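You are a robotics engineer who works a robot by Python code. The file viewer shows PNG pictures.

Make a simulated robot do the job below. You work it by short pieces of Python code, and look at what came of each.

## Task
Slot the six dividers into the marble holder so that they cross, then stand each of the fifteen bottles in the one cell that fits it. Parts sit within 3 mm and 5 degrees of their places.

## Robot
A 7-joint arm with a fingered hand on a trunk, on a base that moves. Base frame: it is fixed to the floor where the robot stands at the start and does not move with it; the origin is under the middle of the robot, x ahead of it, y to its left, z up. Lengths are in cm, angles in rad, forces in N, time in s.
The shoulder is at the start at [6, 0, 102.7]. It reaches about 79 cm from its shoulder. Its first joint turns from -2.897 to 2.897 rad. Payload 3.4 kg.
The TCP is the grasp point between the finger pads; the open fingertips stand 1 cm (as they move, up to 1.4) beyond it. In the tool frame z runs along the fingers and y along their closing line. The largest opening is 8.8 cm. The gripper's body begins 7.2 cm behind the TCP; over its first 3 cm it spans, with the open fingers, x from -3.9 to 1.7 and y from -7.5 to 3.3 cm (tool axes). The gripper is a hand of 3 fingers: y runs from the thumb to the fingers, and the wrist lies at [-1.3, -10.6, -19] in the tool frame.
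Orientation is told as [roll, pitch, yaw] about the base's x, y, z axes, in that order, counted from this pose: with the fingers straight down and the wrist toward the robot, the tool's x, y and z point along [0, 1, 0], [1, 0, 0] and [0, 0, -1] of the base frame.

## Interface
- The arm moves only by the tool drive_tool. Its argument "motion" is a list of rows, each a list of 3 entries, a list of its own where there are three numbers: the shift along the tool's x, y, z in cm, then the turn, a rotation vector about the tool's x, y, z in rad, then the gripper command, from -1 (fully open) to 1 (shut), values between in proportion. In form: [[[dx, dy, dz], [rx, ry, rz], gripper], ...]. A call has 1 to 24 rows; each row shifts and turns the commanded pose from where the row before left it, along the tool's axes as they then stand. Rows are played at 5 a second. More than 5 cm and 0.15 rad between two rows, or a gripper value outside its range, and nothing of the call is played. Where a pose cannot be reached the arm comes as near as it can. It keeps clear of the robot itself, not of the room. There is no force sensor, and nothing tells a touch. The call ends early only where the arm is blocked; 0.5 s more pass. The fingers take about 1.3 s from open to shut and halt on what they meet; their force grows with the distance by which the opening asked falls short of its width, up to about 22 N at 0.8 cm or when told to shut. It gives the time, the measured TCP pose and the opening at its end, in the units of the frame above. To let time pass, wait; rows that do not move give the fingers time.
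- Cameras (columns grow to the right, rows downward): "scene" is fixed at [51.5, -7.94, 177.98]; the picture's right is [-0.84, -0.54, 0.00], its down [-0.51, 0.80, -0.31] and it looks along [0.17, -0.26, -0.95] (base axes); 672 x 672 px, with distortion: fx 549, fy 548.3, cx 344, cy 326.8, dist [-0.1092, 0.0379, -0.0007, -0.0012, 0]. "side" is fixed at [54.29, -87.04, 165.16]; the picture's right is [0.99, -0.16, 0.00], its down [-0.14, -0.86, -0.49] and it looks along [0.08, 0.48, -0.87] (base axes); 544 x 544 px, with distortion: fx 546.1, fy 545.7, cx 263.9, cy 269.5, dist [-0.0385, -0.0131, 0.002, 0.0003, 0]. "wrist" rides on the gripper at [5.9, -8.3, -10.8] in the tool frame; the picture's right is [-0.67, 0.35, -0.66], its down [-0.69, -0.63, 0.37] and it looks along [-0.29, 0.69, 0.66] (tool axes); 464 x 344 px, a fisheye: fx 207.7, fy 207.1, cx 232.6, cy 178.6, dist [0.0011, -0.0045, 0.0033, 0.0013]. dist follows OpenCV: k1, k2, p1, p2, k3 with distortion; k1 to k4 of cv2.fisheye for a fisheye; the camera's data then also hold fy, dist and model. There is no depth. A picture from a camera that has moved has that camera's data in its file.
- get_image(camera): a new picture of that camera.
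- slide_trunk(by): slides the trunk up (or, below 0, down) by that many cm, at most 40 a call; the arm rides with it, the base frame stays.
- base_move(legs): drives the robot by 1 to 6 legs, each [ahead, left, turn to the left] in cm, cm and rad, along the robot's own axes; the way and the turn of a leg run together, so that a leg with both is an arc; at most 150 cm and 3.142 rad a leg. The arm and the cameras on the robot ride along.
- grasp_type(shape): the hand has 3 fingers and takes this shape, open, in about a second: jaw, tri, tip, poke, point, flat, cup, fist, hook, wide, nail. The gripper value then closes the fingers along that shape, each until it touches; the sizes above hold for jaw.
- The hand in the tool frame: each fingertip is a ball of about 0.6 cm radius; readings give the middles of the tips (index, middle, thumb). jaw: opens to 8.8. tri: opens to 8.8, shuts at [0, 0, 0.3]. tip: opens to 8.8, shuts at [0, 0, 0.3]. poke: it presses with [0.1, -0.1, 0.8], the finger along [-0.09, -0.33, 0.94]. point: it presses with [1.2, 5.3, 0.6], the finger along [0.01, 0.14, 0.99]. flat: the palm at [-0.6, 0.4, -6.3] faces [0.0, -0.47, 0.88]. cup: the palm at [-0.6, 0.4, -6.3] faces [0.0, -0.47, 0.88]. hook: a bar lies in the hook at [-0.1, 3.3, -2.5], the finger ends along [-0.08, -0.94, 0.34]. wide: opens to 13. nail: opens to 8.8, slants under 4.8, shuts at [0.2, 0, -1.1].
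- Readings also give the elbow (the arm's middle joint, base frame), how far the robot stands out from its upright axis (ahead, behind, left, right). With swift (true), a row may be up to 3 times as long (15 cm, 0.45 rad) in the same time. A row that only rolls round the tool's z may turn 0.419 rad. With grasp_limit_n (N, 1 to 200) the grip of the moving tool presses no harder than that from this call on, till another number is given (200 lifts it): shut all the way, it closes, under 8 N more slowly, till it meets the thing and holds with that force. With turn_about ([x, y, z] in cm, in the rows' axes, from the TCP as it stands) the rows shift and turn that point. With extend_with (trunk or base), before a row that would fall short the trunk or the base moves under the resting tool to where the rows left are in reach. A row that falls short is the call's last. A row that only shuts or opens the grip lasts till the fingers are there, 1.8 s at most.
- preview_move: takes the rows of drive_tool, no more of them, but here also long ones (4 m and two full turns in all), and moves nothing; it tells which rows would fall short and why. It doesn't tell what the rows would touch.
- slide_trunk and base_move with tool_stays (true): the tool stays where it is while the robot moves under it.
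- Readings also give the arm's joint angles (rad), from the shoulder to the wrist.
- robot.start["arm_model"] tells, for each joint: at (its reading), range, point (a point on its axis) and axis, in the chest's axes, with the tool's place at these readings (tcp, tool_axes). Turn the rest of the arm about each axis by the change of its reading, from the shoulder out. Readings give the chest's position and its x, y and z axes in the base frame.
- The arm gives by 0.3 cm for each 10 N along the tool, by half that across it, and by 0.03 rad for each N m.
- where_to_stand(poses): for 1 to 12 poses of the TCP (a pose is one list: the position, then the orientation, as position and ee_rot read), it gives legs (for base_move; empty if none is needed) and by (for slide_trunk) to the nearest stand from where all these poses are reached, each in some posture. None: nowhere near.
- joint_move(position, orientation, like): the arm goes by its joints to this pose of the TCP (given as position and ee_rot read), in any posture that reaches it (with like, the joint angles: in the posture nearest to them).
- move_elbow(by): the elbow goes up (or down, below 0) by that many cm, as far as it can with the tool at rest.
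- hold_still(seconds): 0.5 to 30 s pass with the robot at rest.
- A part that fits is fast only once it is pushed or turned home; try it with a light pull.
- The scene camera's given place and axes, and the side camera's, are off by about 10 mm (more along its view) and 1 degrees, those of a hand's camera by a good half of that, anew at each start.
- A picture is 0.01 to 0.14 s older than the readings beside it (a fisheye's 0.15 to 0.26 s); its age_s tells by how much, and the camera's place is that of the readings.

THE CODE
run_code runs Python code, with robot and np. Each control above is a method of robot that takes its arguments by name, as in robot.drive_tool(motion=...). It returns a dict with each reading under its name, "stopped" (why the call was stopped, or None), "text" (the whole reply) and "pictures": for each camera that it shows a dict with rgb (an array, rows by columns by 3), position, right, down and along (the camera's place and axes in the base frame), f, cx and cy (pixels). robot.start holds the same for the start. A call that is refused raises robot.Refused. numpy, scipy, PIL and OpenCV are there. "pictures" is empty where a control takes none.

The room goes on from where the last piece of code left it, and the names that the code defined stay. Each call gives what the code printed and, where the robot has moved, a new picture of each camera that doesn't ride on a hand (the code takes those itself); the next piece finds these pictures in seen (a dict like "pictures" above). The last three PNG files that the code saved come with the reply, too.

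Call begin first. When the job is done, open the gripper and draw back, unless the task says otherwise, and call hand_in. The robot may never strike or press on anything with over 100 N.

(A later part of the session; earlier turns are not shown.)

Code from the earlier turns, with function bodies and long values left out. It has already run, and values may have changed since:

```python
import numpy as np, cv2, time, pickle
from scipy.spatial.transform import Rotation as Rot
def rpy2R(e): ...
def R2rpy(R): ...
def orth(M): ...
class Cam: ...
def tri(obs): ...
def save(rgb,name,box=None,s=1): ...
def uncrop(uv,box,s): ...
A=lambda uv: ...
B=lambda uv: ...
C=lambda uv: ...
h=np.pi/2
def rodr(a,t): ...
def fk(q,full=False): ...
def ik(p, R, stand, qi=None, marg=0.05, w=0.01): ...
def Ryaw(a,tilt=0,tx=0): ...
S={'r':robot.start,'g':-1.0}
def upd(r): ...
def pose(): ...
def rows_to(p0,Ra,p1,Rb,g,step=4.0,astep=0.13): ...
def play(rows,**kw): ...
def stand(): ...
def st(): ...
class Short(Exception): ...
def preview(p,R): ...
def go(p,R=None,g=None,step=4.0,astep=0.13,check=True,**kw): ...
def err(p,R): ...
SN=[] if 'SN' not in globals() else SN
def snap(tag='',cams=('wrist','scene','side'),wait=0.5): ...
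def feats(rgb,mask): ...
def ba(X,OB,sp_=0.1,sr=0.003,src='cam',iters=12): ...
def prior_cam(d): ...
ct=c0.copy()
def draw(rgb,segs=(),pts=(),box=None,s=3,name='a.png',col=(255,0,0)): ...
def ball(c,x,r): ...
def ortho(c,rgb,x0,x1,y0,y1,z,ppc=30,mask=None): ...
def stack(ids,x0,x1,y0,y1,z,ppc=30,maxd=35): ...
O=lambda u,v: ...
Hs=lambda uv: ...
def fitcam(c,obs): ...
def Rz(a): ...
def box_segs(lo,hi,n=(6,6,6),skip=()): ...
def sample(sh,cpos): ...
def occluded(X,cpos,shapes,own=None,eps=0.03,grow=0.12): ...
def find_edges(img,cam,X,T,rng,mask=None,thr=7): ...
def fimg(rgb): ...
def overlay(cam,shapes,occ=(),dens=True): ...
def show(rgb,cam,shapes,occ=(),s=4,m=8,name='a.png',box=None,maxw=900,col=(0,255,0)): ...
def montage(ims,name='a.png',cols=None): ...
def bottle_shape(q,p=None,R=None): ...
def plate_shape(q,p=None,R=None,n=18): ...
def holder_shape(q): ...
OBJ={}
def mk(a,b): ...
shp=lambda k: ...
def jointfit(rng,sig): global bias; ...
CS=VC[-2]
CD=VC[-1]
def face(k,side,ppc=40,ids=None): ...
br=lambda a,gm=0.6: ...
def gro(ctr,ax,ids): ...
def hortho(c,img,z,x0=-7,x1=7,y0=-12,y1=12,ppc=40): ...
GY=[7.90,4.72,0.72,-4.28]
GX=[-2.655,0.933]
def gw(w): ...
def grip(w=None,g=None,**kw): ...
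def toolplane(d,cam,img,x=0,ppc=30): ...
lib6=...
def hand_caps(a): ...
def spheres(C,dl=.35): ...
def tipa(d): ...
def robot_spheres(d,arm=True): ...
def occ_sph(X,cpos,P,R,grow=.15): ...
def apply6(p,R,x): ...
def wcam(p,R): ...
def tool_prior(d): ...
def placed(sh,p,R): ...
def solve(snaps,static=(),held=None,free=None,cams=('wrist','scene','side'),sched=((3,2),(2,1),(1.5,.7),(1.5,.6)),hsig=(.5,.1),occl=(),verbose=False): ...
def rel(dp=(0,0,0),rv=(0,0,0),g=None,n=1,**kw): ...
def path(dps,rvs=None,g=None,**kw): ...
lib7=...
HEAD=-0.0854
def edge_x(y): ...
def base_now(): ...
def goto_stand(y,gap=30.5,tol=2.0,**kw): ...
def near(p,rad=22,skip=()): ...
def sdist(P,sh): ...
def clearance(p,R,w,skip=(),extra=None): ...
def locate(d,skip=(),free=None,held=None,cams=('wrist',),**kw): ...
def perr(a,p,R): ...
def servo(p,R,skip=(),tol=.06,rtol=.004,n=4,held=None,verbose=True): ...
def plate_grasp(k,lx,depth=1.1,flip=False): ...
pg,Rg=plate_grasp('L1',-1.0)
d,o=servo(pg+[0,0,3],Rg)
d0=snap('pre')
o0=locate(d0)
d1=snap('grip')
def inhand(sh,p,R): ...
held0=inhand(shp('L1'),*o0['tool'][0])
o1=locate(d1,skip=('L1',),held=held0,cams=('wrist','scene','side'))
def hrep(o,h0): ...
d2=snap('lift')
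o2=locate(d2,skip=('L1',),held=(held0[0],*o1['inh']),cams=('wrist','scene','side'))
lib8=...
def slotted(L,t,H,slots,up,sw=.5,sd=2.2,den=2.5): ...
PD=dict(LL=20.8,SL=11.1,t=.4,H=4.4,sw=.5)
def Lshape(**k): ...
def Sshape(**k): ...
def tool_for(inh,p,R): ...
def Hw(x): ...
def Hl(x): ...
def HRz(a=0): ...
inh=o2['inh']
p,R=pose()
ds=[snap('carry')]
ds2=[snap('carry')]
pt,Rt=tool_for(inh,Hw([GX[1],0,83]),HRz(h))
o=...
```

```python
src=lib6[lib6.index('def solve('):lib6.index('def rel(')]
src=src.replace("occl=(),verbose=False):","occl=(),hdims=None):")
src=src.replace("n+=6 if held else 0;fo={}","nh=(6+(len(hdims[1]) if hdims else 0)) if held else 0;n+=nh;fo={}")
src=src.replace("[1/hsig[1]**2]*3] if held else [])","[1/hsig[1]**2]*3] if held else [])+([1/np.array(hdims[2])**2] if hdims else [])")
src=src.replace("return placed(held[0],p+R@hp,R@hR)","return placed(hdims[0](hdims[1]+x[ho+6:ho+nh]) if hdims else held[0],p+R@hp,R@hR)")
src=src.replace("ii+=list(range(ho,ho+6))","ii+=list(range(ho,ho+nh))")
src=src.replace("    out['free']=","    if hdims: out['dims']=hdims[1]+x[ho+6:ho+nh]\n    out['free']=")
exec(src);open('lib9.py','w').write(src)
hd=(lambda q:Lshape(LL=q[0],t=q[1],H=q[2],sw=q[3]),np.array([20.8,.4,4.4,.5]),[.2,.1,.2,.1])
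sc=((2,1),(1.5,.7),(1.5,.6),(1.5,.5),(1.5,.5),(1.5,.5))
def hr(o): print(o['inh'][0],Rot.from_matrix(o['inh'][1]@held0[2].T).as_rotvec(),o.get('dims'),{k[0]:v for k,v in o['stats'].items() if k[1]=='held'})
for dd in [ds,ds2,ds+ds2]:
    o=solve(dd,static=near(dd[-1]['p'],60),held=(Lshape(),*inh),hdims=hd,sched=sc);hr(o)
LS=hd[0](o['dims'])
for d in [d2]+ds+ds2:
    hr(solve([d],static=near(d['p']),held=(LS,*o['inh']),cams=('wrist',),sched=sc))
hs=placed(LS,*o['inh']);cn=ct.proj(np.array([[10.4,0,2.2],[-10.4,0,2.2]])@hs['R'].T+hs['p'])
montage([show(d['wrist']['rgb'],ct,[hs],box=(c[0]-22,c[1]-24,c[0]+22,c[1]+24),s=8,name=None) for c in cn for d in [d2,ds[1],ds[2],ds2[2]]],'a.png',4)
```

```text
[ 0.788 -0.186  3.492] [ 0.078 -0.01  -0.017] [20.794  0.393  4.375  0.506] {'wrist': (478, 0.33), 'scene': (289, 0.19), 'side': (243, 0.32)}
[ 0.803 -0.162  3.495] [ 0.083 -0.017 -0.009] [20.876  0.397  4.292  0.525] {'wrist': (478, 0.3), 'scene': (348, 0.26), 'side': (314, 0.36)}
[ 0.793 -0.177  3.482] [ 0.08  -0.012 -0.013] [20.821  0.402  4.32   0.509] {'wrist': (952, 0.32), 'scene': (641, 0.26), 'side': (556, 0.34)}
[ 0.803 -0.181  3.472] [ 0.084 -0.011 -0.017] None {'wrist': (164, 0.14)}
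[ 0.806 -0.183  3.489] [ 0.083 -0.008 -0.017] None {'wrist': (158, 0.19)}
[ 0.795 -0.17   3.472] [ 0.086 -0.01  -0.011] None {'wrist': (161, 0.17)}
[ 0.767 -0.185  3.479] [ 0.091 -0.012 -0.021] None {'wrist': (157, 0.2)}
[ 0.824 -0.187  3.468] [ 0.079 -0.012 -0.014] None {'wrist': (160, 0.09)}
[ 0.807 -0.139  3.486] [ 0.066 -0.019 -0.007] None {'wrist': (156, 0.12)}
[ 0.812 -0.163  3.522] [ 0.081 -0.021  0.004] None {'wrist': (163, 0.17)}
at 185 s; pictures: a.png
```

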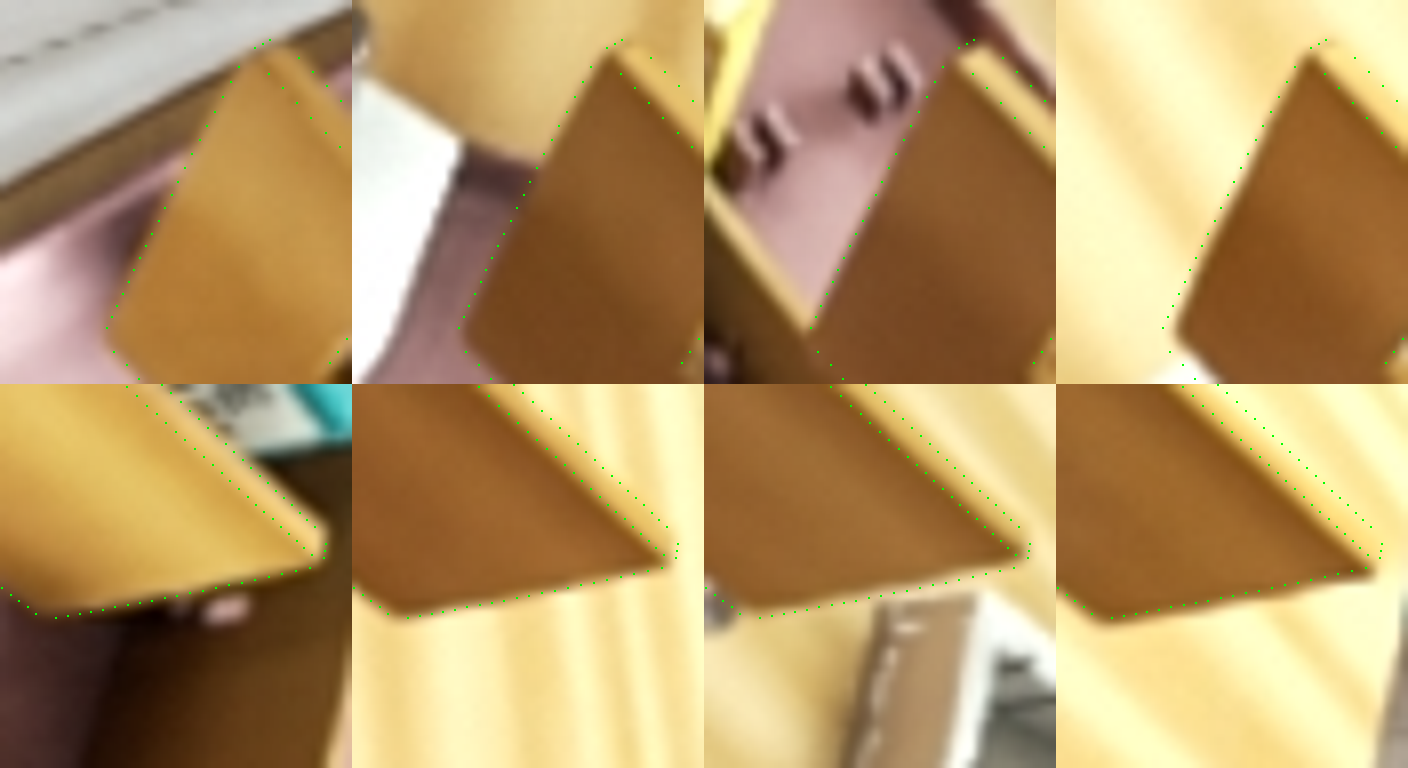

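```python
PD.update(LL=20.8,t=.4,H=4.33,sw=.51)
HS=dict(shape=Lshape(),inh=o['inh'])
def look(cams=('wrist','scene','side'),wait=.5,skip=(),sched=((3,1.5),(2,1),(1.5,.7),(1.5,.5),(1.5,.5)),hsig=(.3,.05),free=None):
    d=snap('look',cams=cams,wait=wait)
    o=solve([d],static=near(d['p'],skip=tuple(skip)+tuple(free or())),held=(HS['shape'],*HS['inh']),cams=cams,sched=sched,hsig=hsig,free=free)
    HS['inh']=o['inh'];HS['d']=d;HS['o']=o;return o['held'][0]
def plate_err(sh,pt,Rt,L):
    Rl=Rt.T@sh['R'];pl=Rt.T@(sh['p']-pt);e=[pl+Rl@[s*L/2,0,0] for s in(1,-1)]
    return dict(along=pl[0],lat=(e[0][1],e[1][1]),z=(e[0][2],e[1][2]),roll=Rot.from_matrix(Rl).as_rotvec()[0])
def prep(sh,pt,Rt,L):
    e=plate_err(sh,pt,Rt,L);o=HS['o']
    print('along %.3f lat %.3f %.3f z %.2f %.2f roll %.3f'%(e['along'],*e['lat'],*e['z'],e['roll']),'| inh',o['inh'][0],Rot.from_matrix(o['inh'][1]@HS['R0'].T).as_rotvec(),[v[1] for k,v in o['stats'].items()]);return e
def move_obj(sh,p,R,gain=1.,up=0.,**kw):
    tp,tR=HS['o']['tool'][0];rv=gain*Rot.from_matrix(R@sh['R'].T).as_rotvec();D=Rot.from_rotvec(rv).as_matrix()
    dp=p-sh['p'];dp[:2]*=gain;dp=dp+D@(tp-sh['p'])-(tp-sh['p'])
    if up: return path([dp+[0,0,up],(0,0,-up)],[rv,(0,0,0)],**kw)
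    n=int(np.linalg.norm(dp)/1.0)+1
    return path([dp/n]*n,[rv/n]*n,**kw)
HS['R0']=held0[2]
PT,RT=Hw([GX[1],0,79.1]),HRz(h)
sh=look();prep(sh,PT,RT,20.8)
sh=look(wait=2);prep(sh,PT,RT,20.8)
move_obj(sh,PT+[0,0,1.2],RT)
for k in range(3):
    sh=look(wait=1);prep(sh,PT,RT,20.8)
for k in range(3):
    move_obj(sh,PT+[0,0,.8],RT,gain=.7,up=.2);sh=look();prep(sh,PT,RT,20.8)
```

```text
along 0.252 lat -0.363 0.124 z 3.79 4.00 roll 0.006 | inh [ 0.813 -0.158  3.526] [ 0.078 -0.021  0.004] [0.26, 0.2, 0.16, 0.16]
along 0.253 lat -0.371 0.123 z 3.79 4.00 roll 0.005 | inh [ 0.814 -0.159  3.523] [ 0.077 -0.022  0.004] [0.24, 0.19, 0.17, 0.17]
along 0.051 lat -0.195 0.149 z 1.24 1.17 roll 0.013 | inh [ 0.84  -0.148  3.652] [ 0.087 -0.02   0.023] [0.54, 0.7, 0.6, 0.58]
along -0.005 lat -0.506 0.478 z 0.96 1.37 roll 0.027 | inh [ 0.812 -0.168  3.679] [ 0.101 -0.044  0.052] [0.52, 0.39, 0.52, 0.56]
along -0.023 lat -0.820 0.676 z 0.74 1.54 roll 0.022 | inh [ 0.778 -0.111  3.719] [ 0.096 -0.063  0.076] [0.48, 0.45, 0.39, 0.51]
along -0.026 lat -0.090 0.166 z 0.86 0.85 roll 0.016 | inh [ 0.789 -0.144  3.691] [ 0.107 -0.051  0.069] [0.38, 0.48, 0.12, 0.23]
along -0.127 lat -0.087 -0.033 z 0.68 0.73 roll 0.005 | inh [ 0.777 -0.144  3.692] [ 0.108 -0.05   0.068] [0.43, 0.49, 0.13, 0.25]
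along 0.032 lat 0.184 0.063 z 0.89 0.84 roll 0.007 | inh [ 0.762 -0.171  3.633] [ 0.11  -0.045  0.06 ] [0.39, 0.37, 0.11, 0.19]
at 195 s; pictures: scene, side
```

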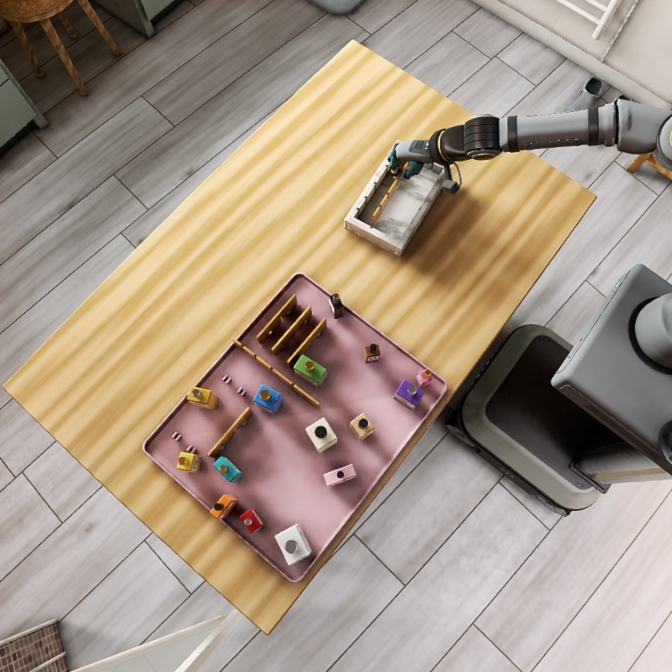

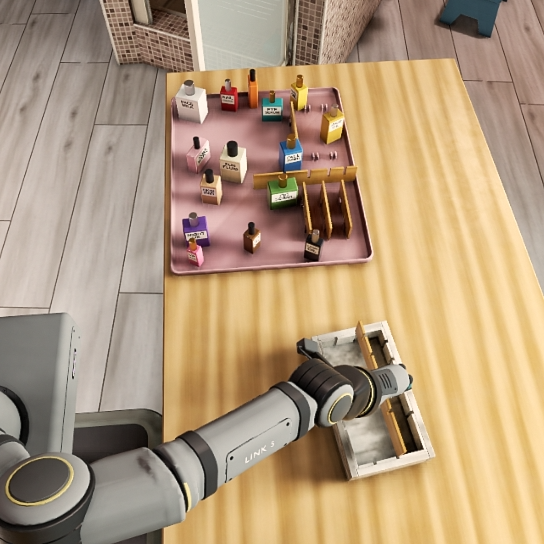

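```python
for d in SN[-16:]: print(d['i'],d['tag'],d['r']['time_s'],d['r']['fingertips'],d['r']['grip_width'])
d=HS['d'];o=HS['o']
show(d['wrist']['rgb'],wcam(*o['tool'][0]),[o['held'][0],shp('H')],s=4,name='a.png')
montage([draw(x['wrist']['rgb'],box=(200,170,280,250),s=5,name=None) for x in [d2,ds2[0],ds2[2],d]],'b.png')
```

```text
86 grip 168.2 [[0.61, 0.53, 0.32], [-0.91, 0.6, 0.22], [0.04, -0.5, 0.16]] 0.0
87 lift 169.6 [[0.61, 0.53, 0.32], [-0.91, 0.6, 0.22], [0.04, -0.5, 0.16]] 0.0
88 carry 171.7 [[0.61, 0.53, 0.32], [-0.91, 0.6, 0.22], [0.04, -0.5, 0.16]] 0.0
89 carry 174.3 [[0.61, 0.53, 0.32], [-0.91, 0.6, 0.22], [0.04, -0.5, 0.16]] 0.0
90 carry 177.2 [[0.61, 0.53, 0.32], [-0.91, 0.6, 0.22], [0.05, -0.44, 0.22]] 0.0
91 carry 180.7 [[0.61, 0.53, 0.32], [-0.67, 0.59, 0.26], [0.08, -0.48, 0.3]] 0.0
92 carry 183.4 [[0.61, 0.53, 0.32], [-0.67, 0.59, 0.26], [0.08, -0.48, 0.3]] 0.0
93 carry 184.9 [[0.61, 0.53, 0.32], [-0.67, 0.59, 0.26], [0.08, -0.48, 0.3]] 0.0
94 look 185.4 [[0.61, 0.53, 0.32], [-0.67, 0.59, 0.26], [0.08, -0.48, 0.3]] 0.0
95 look 187.4 [[0.61, 0.53, 0.32], [-0.67, 0.59, 0.26], [0.08, -0.48, 0.3]] 0.0
96 look 189.5 [[0.56, 0.63, 0.42], [-0.67, 0.59, 0.26], [0.12, -0.51, 0.21]] 0.0
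97 look 190.5 [[0.56, 0.63, 0.42], [-0.67, 0.59, 0.26], [0.12, -0.51, 0.21]] 0.0
98 look 191.5 [[0.52, 0.63, 0.25], [-0.66, 0.55, 0.22], [0.12, -0.51, 0.21]] 0.0
99 look 192.8 [[0.52, 0.63, 0.25], [-0.95, 0.59, 0.28], [0.14, -0.44, 0.17]] 0.0
100 look 194.1 [[0.52, 0.63, 0.25], [-0.95, 0.59, 0.28], [0.14, -0.44, 0.17]] 0.0
101 look 195.3 [[0.52, 0.63, 0.25], [-0.95, 0.59, 0.28], [0.14, -0.44, 0.17]] 0.0
at 195 s; pictures: a.png, b.png
```

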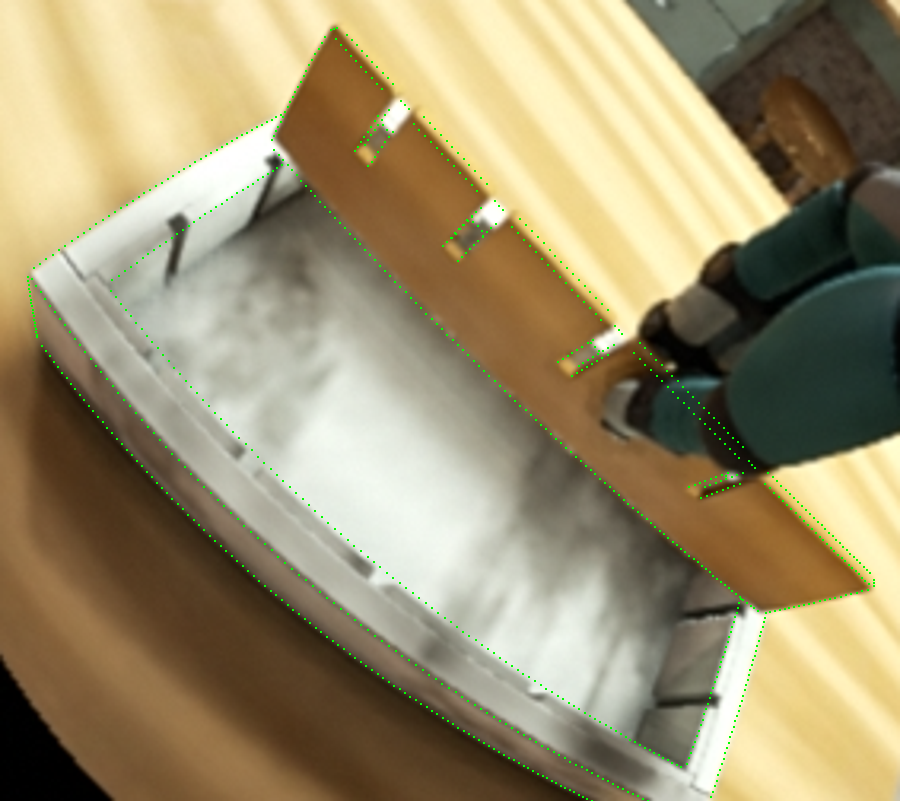

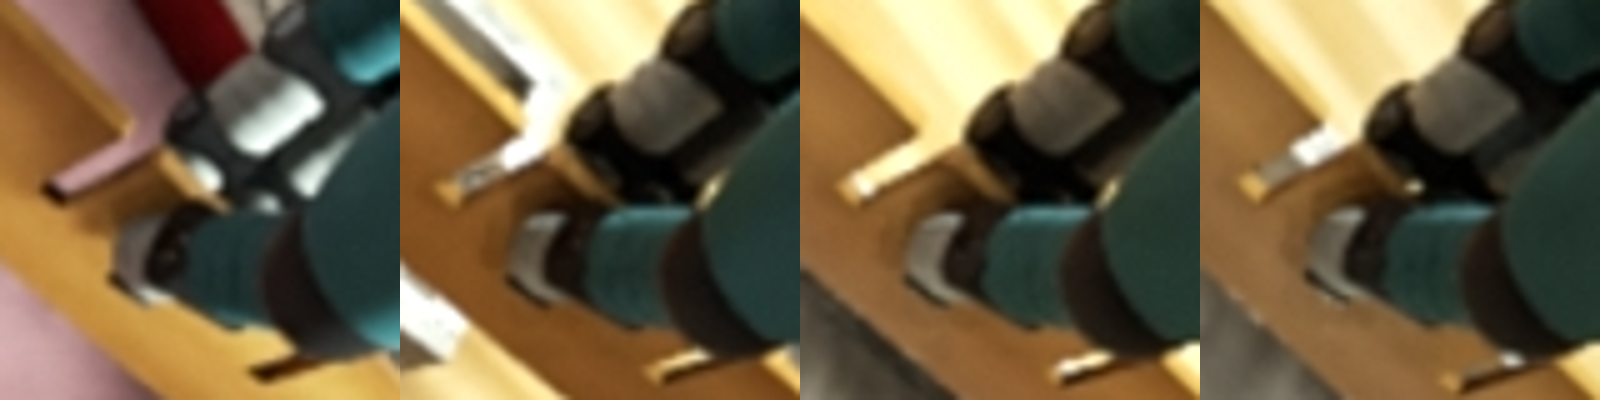

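```python
grip(g=1,grasp_limit_n=8)
sched=((4,2.5),(3,1.5),(3,1.5),(2,1),(2,1),(1.5,.7),(1.5,.5),(1.5,.5))
for k in range(5):
    sh=look(wait=1.5,sched=sched);prep(sh,PT,RT,20.8);print('   ',HS['d']['r']['fingertips'],HS['d']['r']['grip_width'],HS['o']['x'][:6])
d=HS['d'];o=HS['o']
show(d['wrist']['rgb'],wcam(*o['tool'][0]),[o['held'][0],shp('H')],s=4,name='a.png')
```

```text
along 0.040 lat 0.379 -0.313 z 0.94 0.84 roll -0.036 | inh [ 0.761 -0.073  3.628] [ 0.067 -0.042  0.032] [0.47, 0.62, 0.68, 0.57]
    [[0.47, 0.49, 0.31], [-0.85, 0.6, 0.16], [0.06, -0.69, 0.17]] 0.0 [ 0.029  0.066  0.03   0.    -0.     0.   ]
along 0.092 lat 0.898 -1.029 z 1.35 0.33 roll -0.044 | inh [0.811 0.018 3.669] [ 0.058  0.006 -0.024] [0.41, 0.56, 0.69, 0.49]
    [[0.47, 0.49, 0.31], [-0.85, 0.6, 0.16], [0.06, -0.69, 0.17]] 0.0 [ 0.038  0.058  0.012  0.    -0.     0.001]
along 0.069 lat 1.483 -0.948 z 1.63 0.56 roll -0.021 | inh [ 0.825 -0.285  3.369] [ 0.082  0.01  -0.048] [0.31, 0.42, 0.26, 0.23]
    [[0.6, 0.51, 0.3], [-0.85, 0.6, 0.16], [0.1, -0.74, 0.22]] 0.0 [ 0.034  0.057 -0.001  0.    -0.001  0.001]
along 0.066 lat 1.502 -0.943 z 1.65 0.58 roll -0.021 | inh [ 0.831 -0.298  3.359] [ 0.082  0.01  -0.049] [0.38, 0.4, 0.21, 0.21]
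    [[0.6, 0.51, 0.3], [-0.85, 0.6, 0.16], [0.1, -0.74, 0.22]] 0.0 [ 0.037  0.051  0.005  0.    -0.001  0.001]
along 0.075 lat 1.514 -0.939 z 1.67 0.57 roll -0.019 | inh [ 0.835 -0.304  3.349] [ 0.084  0.011 -0.049] [0.27, 0.4, 0.22, 0.2]
    [[0.6, 0.51, 0.3], [-0.85, 0.6, 0.16], [0.1, -0.74, 0.22]] 0.0 [ 0.036  0.056  0.002  0.    -0.001  0.001]
at 203 s; pictures: scene, side, a.png
```

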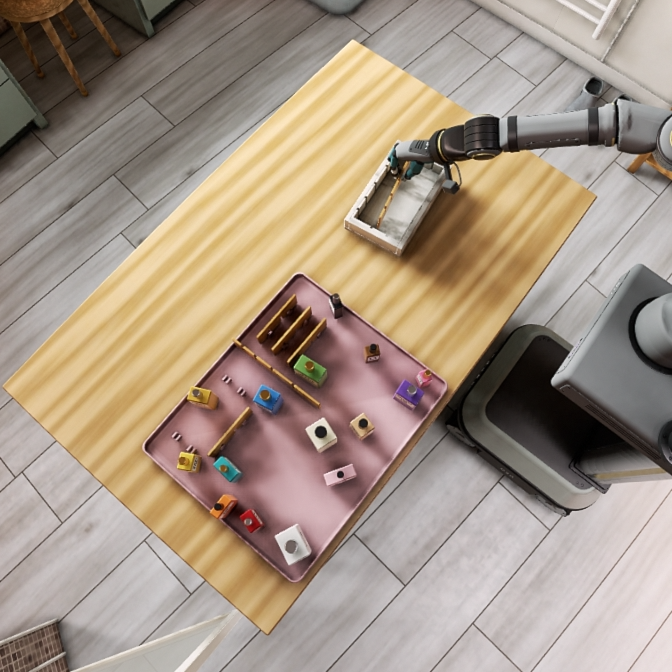

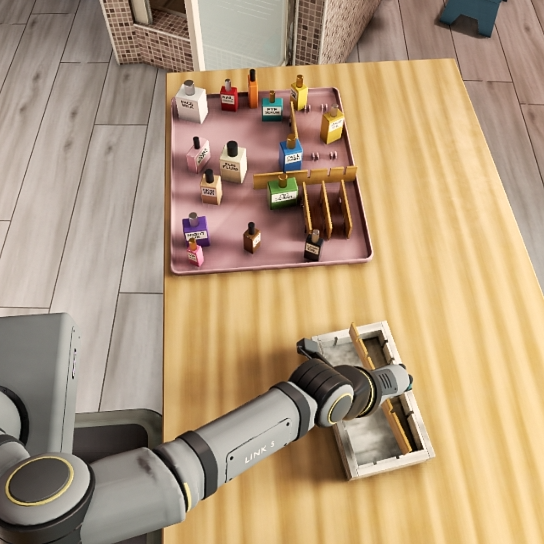

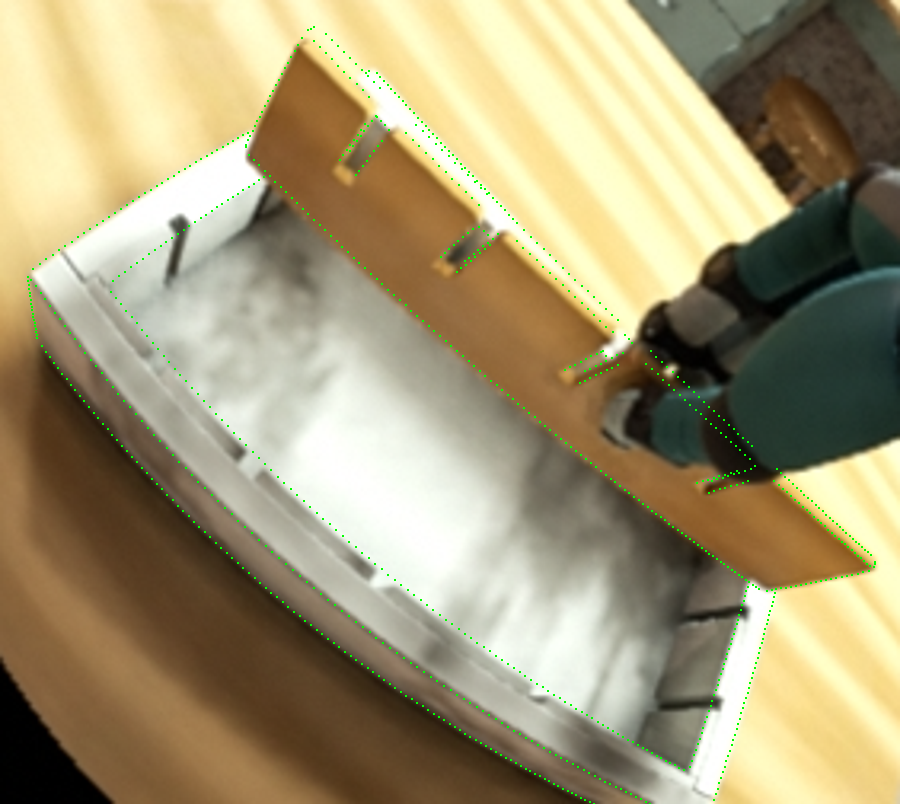

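```python
SCH=((4,2.5),(3,1.5),(2,1),(2,1),(1.5,.7),(1.5,.5),(1.5,.5))
def look(cams=('wrist','scene','side'),wait=.5,skip=(),hsig=(.3,.05),free=None,d=None):
    d=d or snap('look',cams=cams,wait=wait)
    for it in range(5):
        o=solve([d],static=near(d['p'],skip=tuple(skip)+tuple(free or())),held=(HS['shape'],*HS['inh']),cams=cams,sched=SCH if it==0 or big else SCH[2:],hsig=hsig,free=free)
        ch=np.abs(o['inh'][0]-HS['inh'][0]).max()+5*np.abs(Rot.from_matrix(o['inh'][1]@HS['inh'][1].T).as_rotvec()).max();big=ch>.15
        HS['inh']=o['inh']
        if ch<.03: break
    HS['d']=d;HS['o']=o;return o['held'][0]
move_obj(sh,PT+[0,0,1.2],RT);sh=look();prep(sh,PT,RT,20.8)
for k in range(3):
    move_obj(sh,PT+[0,0,.6],RT,gain=.7,up=.2);sh=look();prep(sh,PT,RT,20.8)
d=HS['d'];o=HS['o']
show(d['wrist']['rgb'],wcam(*o['tool'][0]),[o['held'][0],shp('H')],s=4,name='a.png')
```

```text
along -0.141 lat -0.828 0.375 z 0.61 1.42 roll -0.047 | inh [ 0.746 -0.091  3.576] [ 0.034 -0.032  0.001] [0.39, 0.18, 0.12, 0.15]
along -0.057 lat -0.271 0.155 z 0.41 0.72 roll -0.021 | inh [ 0.747 -0.064  3.602] [ 0.032 -0.034  0.004] [0.42, 0.23, 0.15, 0.2]
along -0.002 lat -0.078 0.008 z 0.57 0.66 roll -0.007 | inh [ 0.746 -0.063  3.595] [ 0.028 -0.034  0.006] [0.45, 0.21, 0.1, 0.16]
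along 0.006 lat 0.237 -0.110 z 0.68 0.43 roll 0.001 | inh [ 0.77  -0.095  3.587] [ 0.038 -0.017 -0.014] [0.33, 0.2, 0.13, 0.2]
at 209 s; pictures: scene, side, a.png
```

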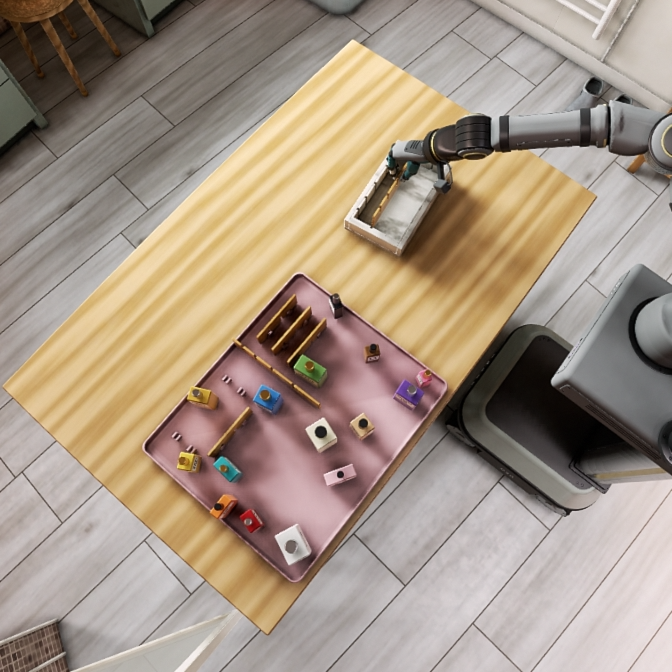

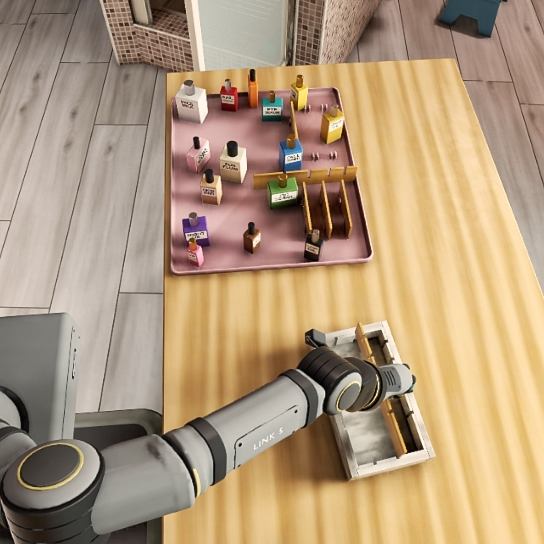

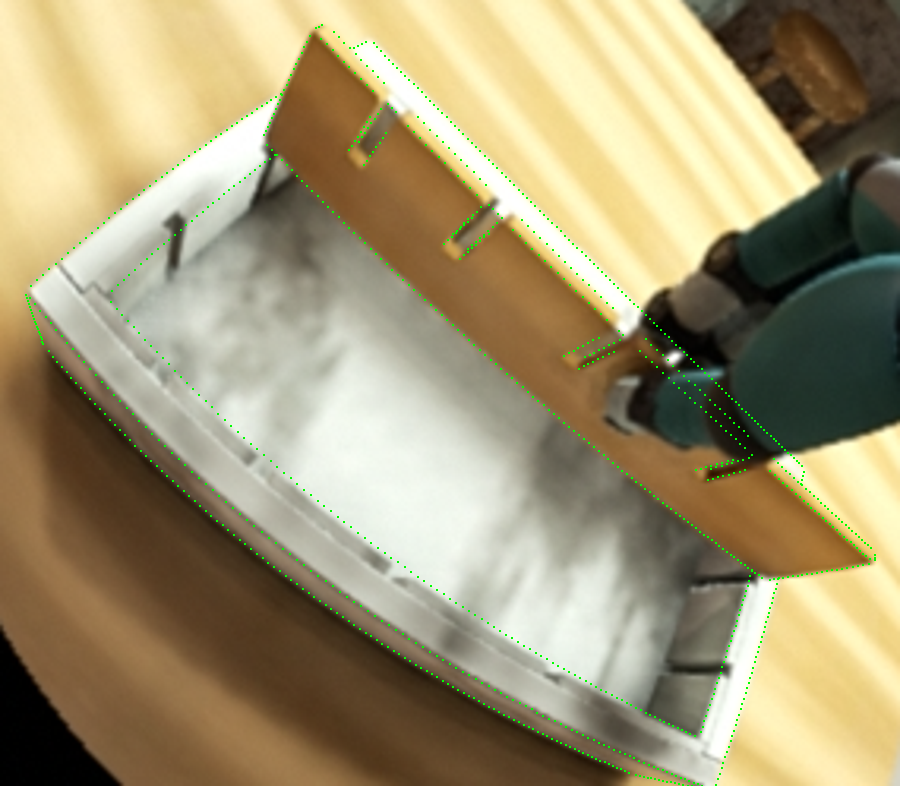

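```python
def tilted(PT,RT,L,z0,z1,lat0=0,lat1=0,along=0):
    R=RT@rodr([0,0,1],(lat0-lat1)/L)@rodr([0,1,0],-(z0-z1)/L)
    return PT+RT@np.array([along,(lat0+lat1)/2,(z0+z1)/2]),R
for k in range(7):
    move_obj(sh,*tilted(PT,RT,20.8,.2,.9),gain=.7,up=.15);sh=look();e=prep(sh,PT,RT,20.8)
    if abs(e['lat'][0])<.05 and abs(e['along'])<.06 and e['z'][0]<.35: break
else: raise Exception('not aligned')
rel((0,0,-e['z'][0]-.3));sh=look();e=prep(sh,PT,RT,20.8)
def ends(name='a.png',L=20.8,s=8,m=20):
    d=HS['d'];o=HS['o'];sh=o['held'][0];ims=[]
    for c,cm in[('wrist',wcam(*o['tool'][0])),('side',CD),('scene',CS)]:
        for sg in(1,-1):
            u=cm.proj(sh['p']+sh['R']@[sg*L/2,0,.7]);mm=m if c=='wrist' else m*.6
            ims.append(draw(d[c]['rgb'],box=(u[0]-mm,u[1]-mm,u[0]+mm,u[1]+mm),s=s*m/mm,name=None))
    montage([ims[i] for i in(0,2,4,1,3,5)],name,3)
ends()
```

```text
along 0.008 lat 0.146 -0.007 z 0.37 0.80 roll 0.004 | inh [ 0.769 -0.106  3.568] [ 0.038 -0.015 -0.016] [0.36, 0.21, 0.11, 0.16]
along 0.014 lat 0.083 -0.079 z 0.31 0.86 roll 0.001 | inh [ 0.773 -0.116  3.549] [ 0.037 -0.015 -0.016] [0.36, 0.18, 0.15, 0.11]
along 0.079 lat -0.056 -0.038 z 0.24 0.81 roll 0.002 | inh [ 0.77  -0.116  3.554] [ 0.039 -0.014 -0.017] [0.45, 0.18, 0.12, 0.12]
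along -0.070 lat 0.022 0.039 z 0.23 0.99 roll -0.002 | inh [ 0.773 -0.111  3.557] [ 0.038 -0.017 -0.015] [0.37, 0.18, 0.11, 0.15]
along 0.029 lat 0.012 0.029 z 0.24 0.85 roll 0.002 | inh [ 0.774 -0.112  3.562] [ 0.039 -0.016 -0.016] [0.41, 0.16, 0.11, 0.14]
along 0.056 lat 0.023 0.017 z -0.33 0.26 roll 0.001 | inh [ 0.771 -0.115  3.558] [ 0.039 -0.015 -0.017] [0.27, 0.16, 0.12, 0.13]
at 216 s; pictures: scene, side, a.png
```

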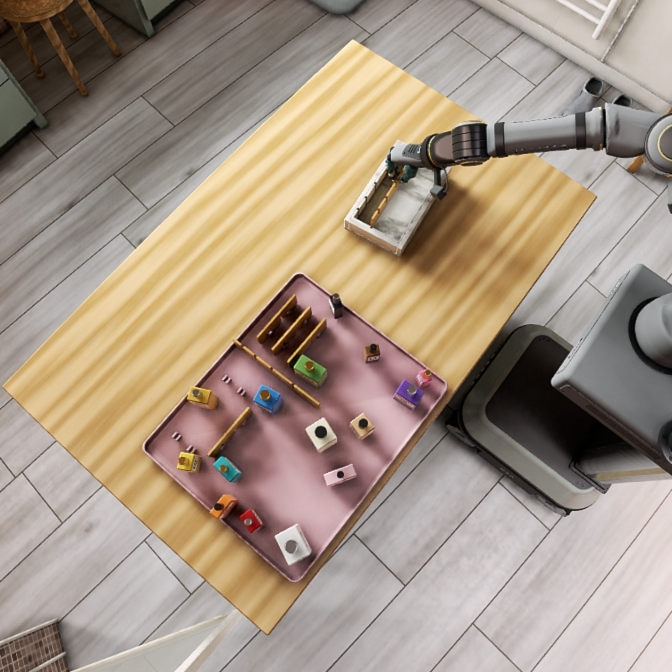

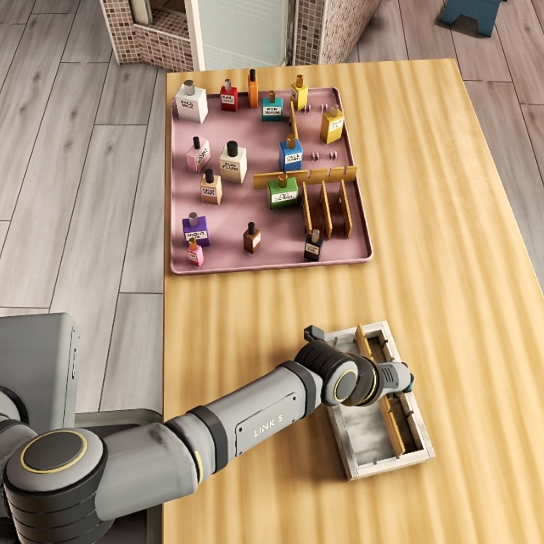

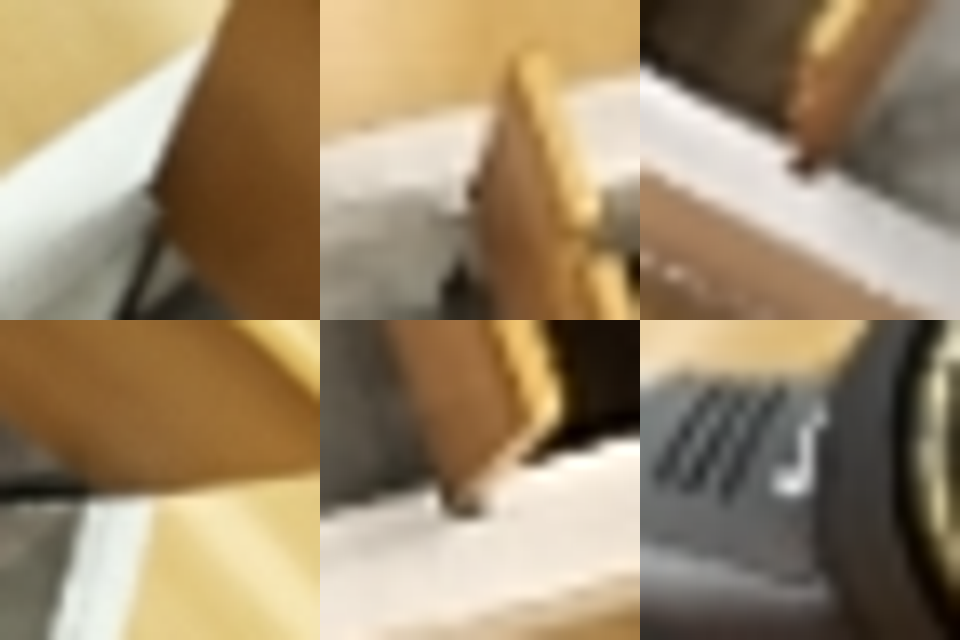

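```python
for z0,z1 in [(-.65,-.3),(-1.0,-.9),(-1.7,-1.7),(-2.4,-2.4)]:
    i0=HS['inh']
    move_obj(sh,*tilted(PT,RT,20.8,z0,z1),gain=.7);sh=look();e=prep(sh,PT,RT,20.8)
    if e['z'][0]>z0+.25 or e['z'][1]>z1+.25: print('held up');break
ends()
```

```text
along -0.124 lat 0.030 0.040 z -1.03 -0.05 roll 0.000 | inh [ 0.726 -0.111  3.564] [ 0.038 -0.034 -0.016] [0.36, 0.14, 0.14, 0.16]
held up
at 217 s; pictures: scene, side, a.png
```

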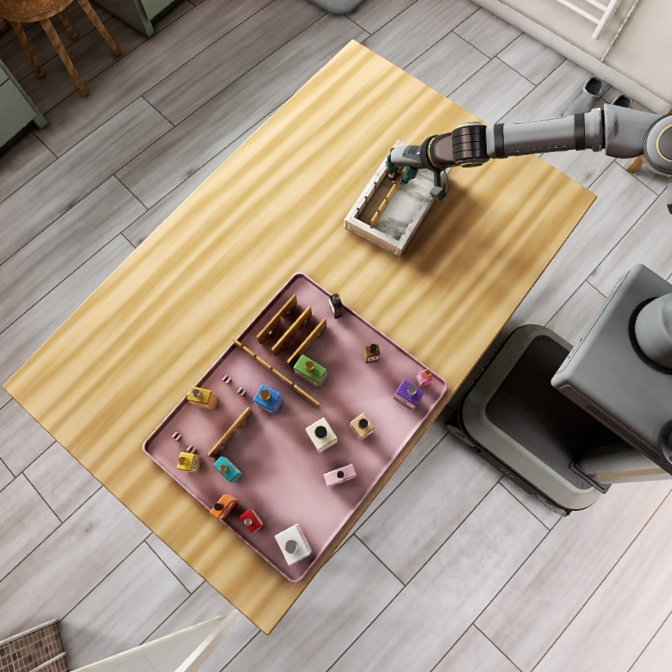

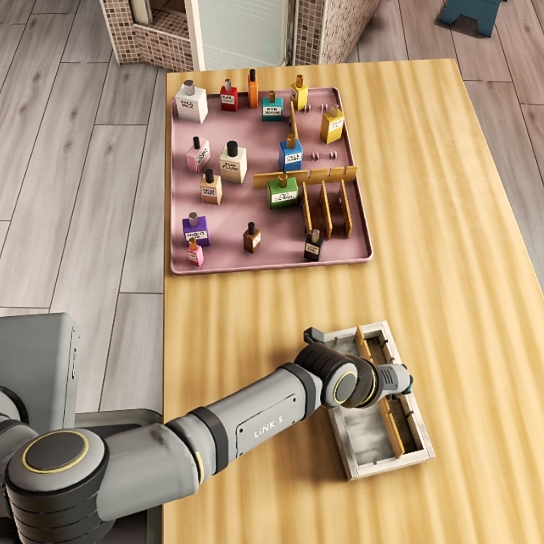

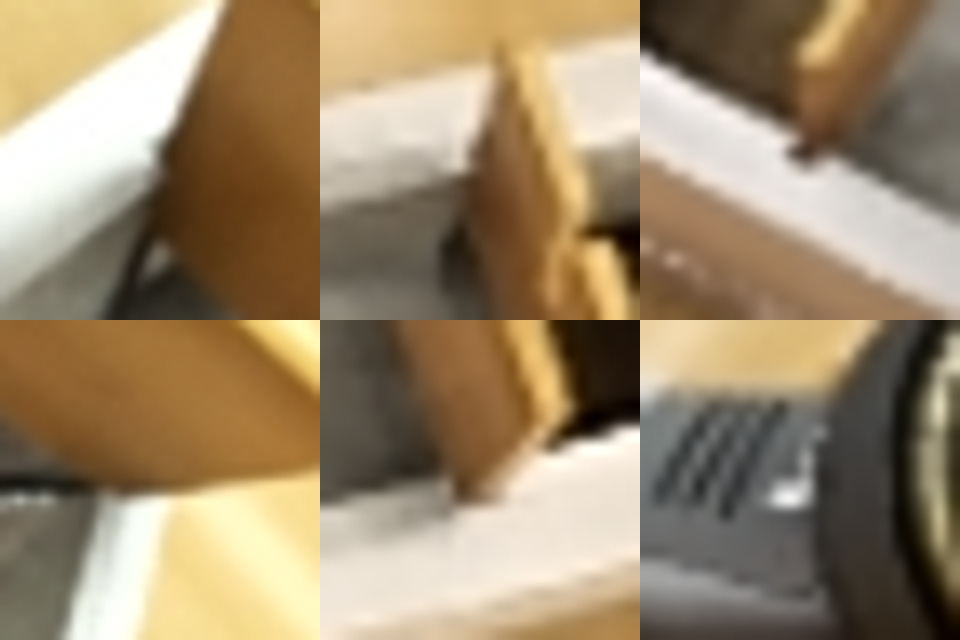

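```python
rel(RT@[.16,-.02,0]);sh=look();e=prep(sh,PT,RT,20.8)
if e['z'][1]>-.15:
    rel(RT@[.03,0,-.1]);sh=look();e=prep(sh,PT,RT,20.8)
ends()
```

```text
along 0.035 lat -0.024 -0.056 z -0.80 -0.18 roll 0.003 | inh [ 0.754 -0.12   3.544] [ 0.039 -0.017 -0.018] [0.32, 0.14, 0.13, 0.13]
at 218 s; pictures: scene, side, a.png
```

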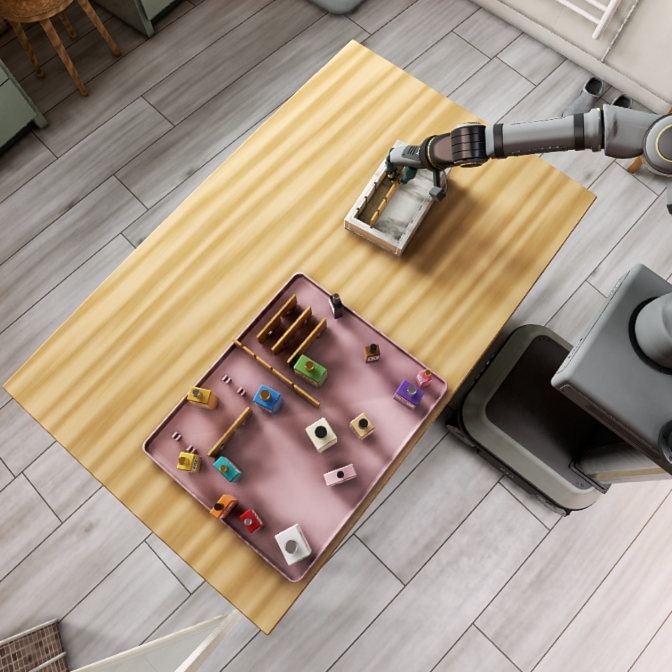

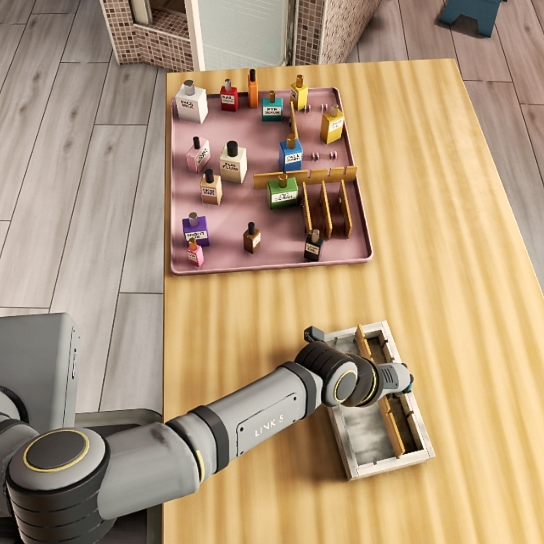

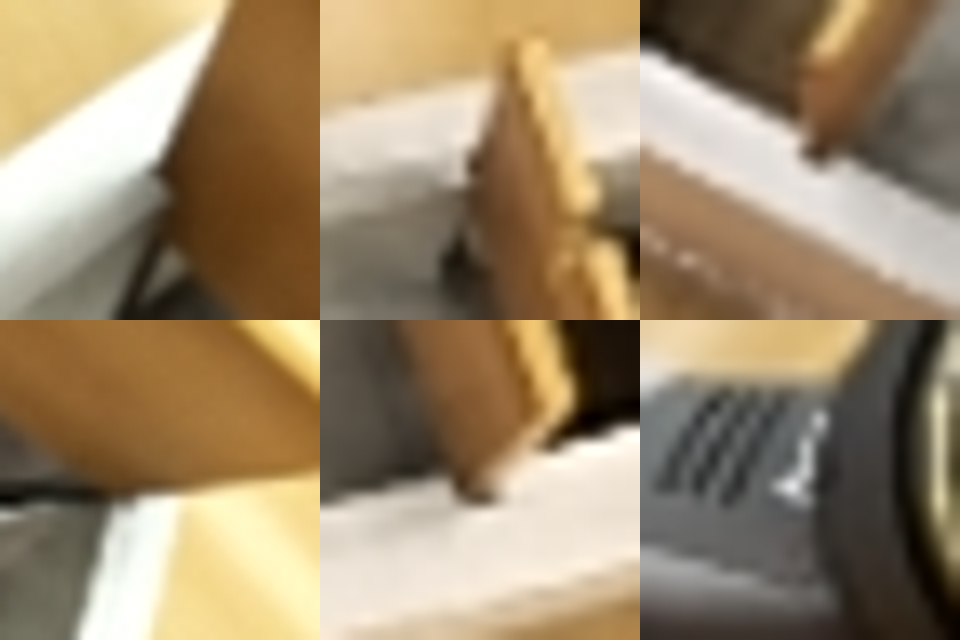

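```python
for z0,z1 in [(-.95,-.7),(-1.5,-1.5),(-2.2,-2.2),(-2.75,-2.75)]:
    move_obj(sh,*tilted(PT,RT,20.8,z0,z1,along=.03),gain=.6);sh=look();e=prep(sh,PT,RT,20.8)
    if e['z'][0]>z0+.3 or e['z'][1]>z1+.3: print('held up');break
d=HS['d'];o=HS['o']
show(d['wrist']['rgb'],wcam(*o['tool'][0]),[o['held'][0],shp('H')],s=4,name='a.png')
```

```text
along 0.030 lat -0.019 -0.068 z -0.82 -0.89 roll -0.003 | inh [ 0.841 -0.112  3.525] [ 0.038  0.004 -0.018] [0.38, 0.12, 0.12, 0.16]
along 0.063 lat -0.016 0.018 z -0.84 -1.94 roll -0.008 | inh [ 0.93  -0.087  3.478] [ 0.032  0.053 -0.015] [0.46, 0.1, 0.17, 0.16]
held up
at 220 s; pictures: scene, side, a.png
```

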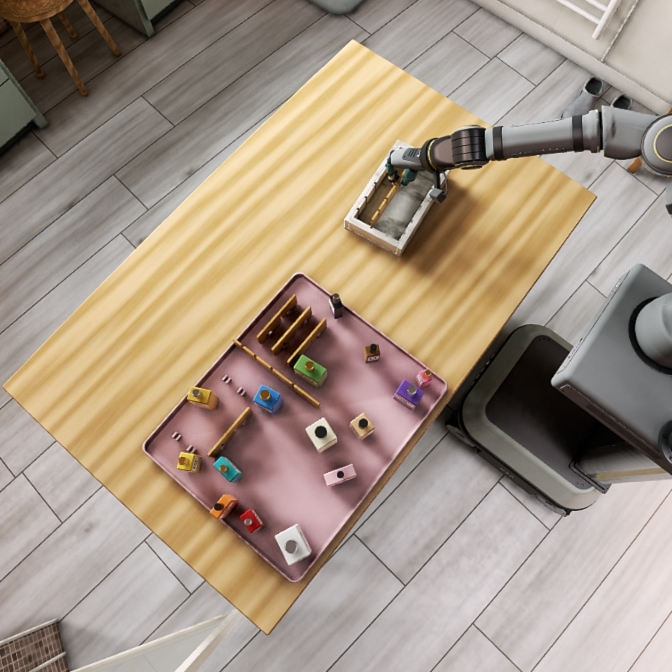

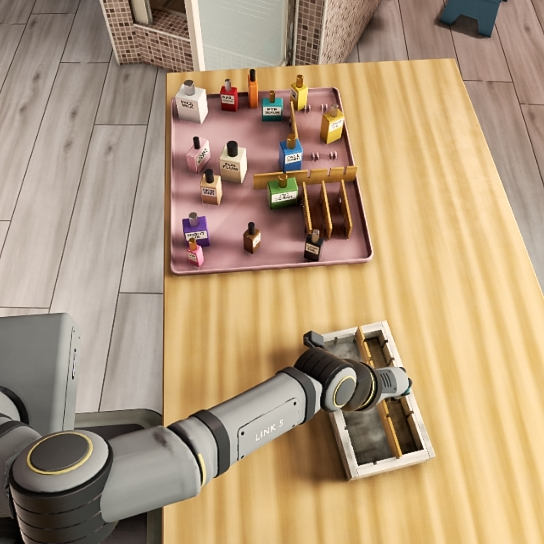

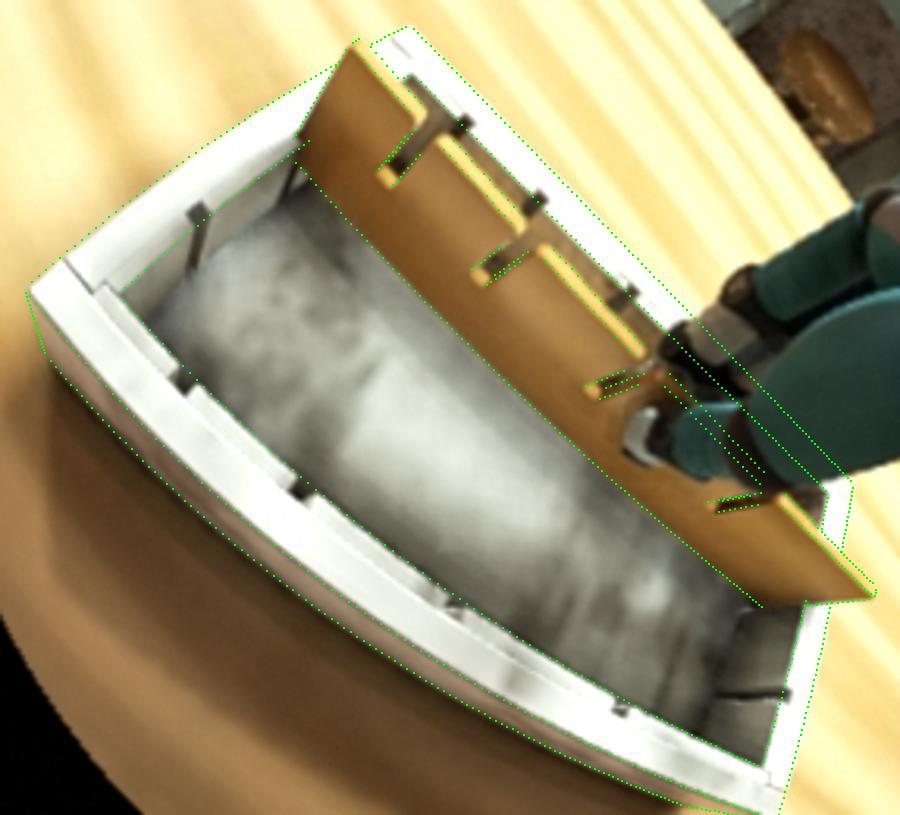

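```python
rel(RT@[-.12,0,0.05]);sh=look();e=prep(sh,PT,RT,20.8)
rel(RT@[0,0,-.2]);sh=look();e=prep(sh,PT,RT,20.8)
print(solve([HS['d']],free={'H':(holder_shape,OBJ['H'][1],[.3,.3,.03]+[1e-6]*7)},held=(HS['shape'],*HS['inh']))['free']['H']-OBJ['H'][1])
```

```text
along 0.059 lat -0.010 0.023 z -0.82 -1.75 roll -0.001 | inh [ 0.939 -0.122  3.45 ] [ 0.04   0.044 -0.012] [0.35, 0.12, 0.15, 0.21]
along 0.091 lat -0.014 0.031 z -0.82 -2.19 roll -0.000 | inh [ 0.993 -0.13   3.422] [ 0.04   0.066 -0.012] [0.33, 0.09, 0.14, 0.16]
[-0.    -0.005 -0.001  0.     0.     0.     0.     0.     0.     0.   ]
at 222 s; pictures: scene, side
```

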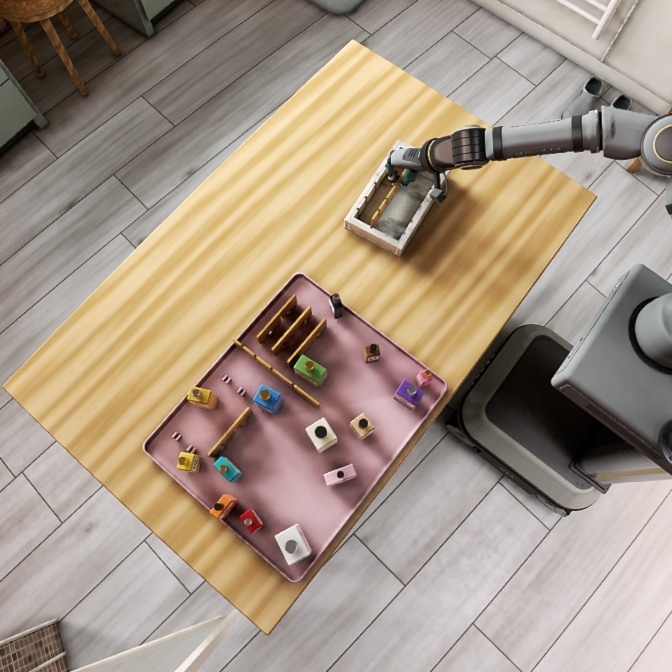

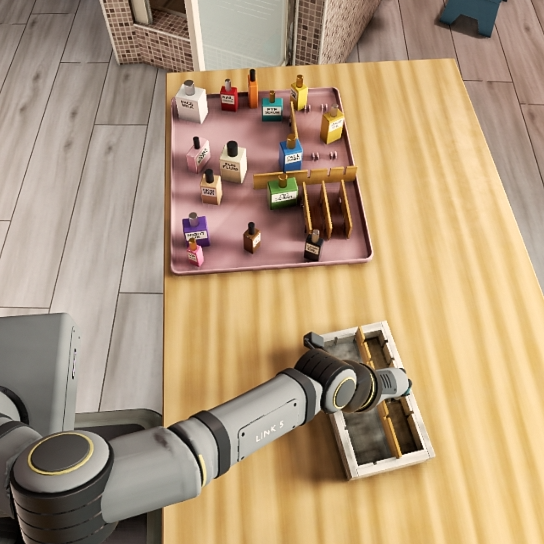

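```python
grip(1.8)
sh=look(wait=1,hsig=(1,.1));e=prep(sh,PT,RT,20.8)
d=HS['d'];o=HS['o']
show(d['wrist']['rgb'],wcam(*o['tool'][0]),[o['held'][0],shp('H')],s=4,name='a.png')
```

```text
along 0.095 lat -0.016 -0.004 z -0.84 -2.44 roll -0.007 | inh [ 0.932 -0.125  3.562] [ 0.034  0.079 -0.013] [0.29, 0.11, 0.13, 0.16]
at 225 s; pictures: scene, side, a.png
```

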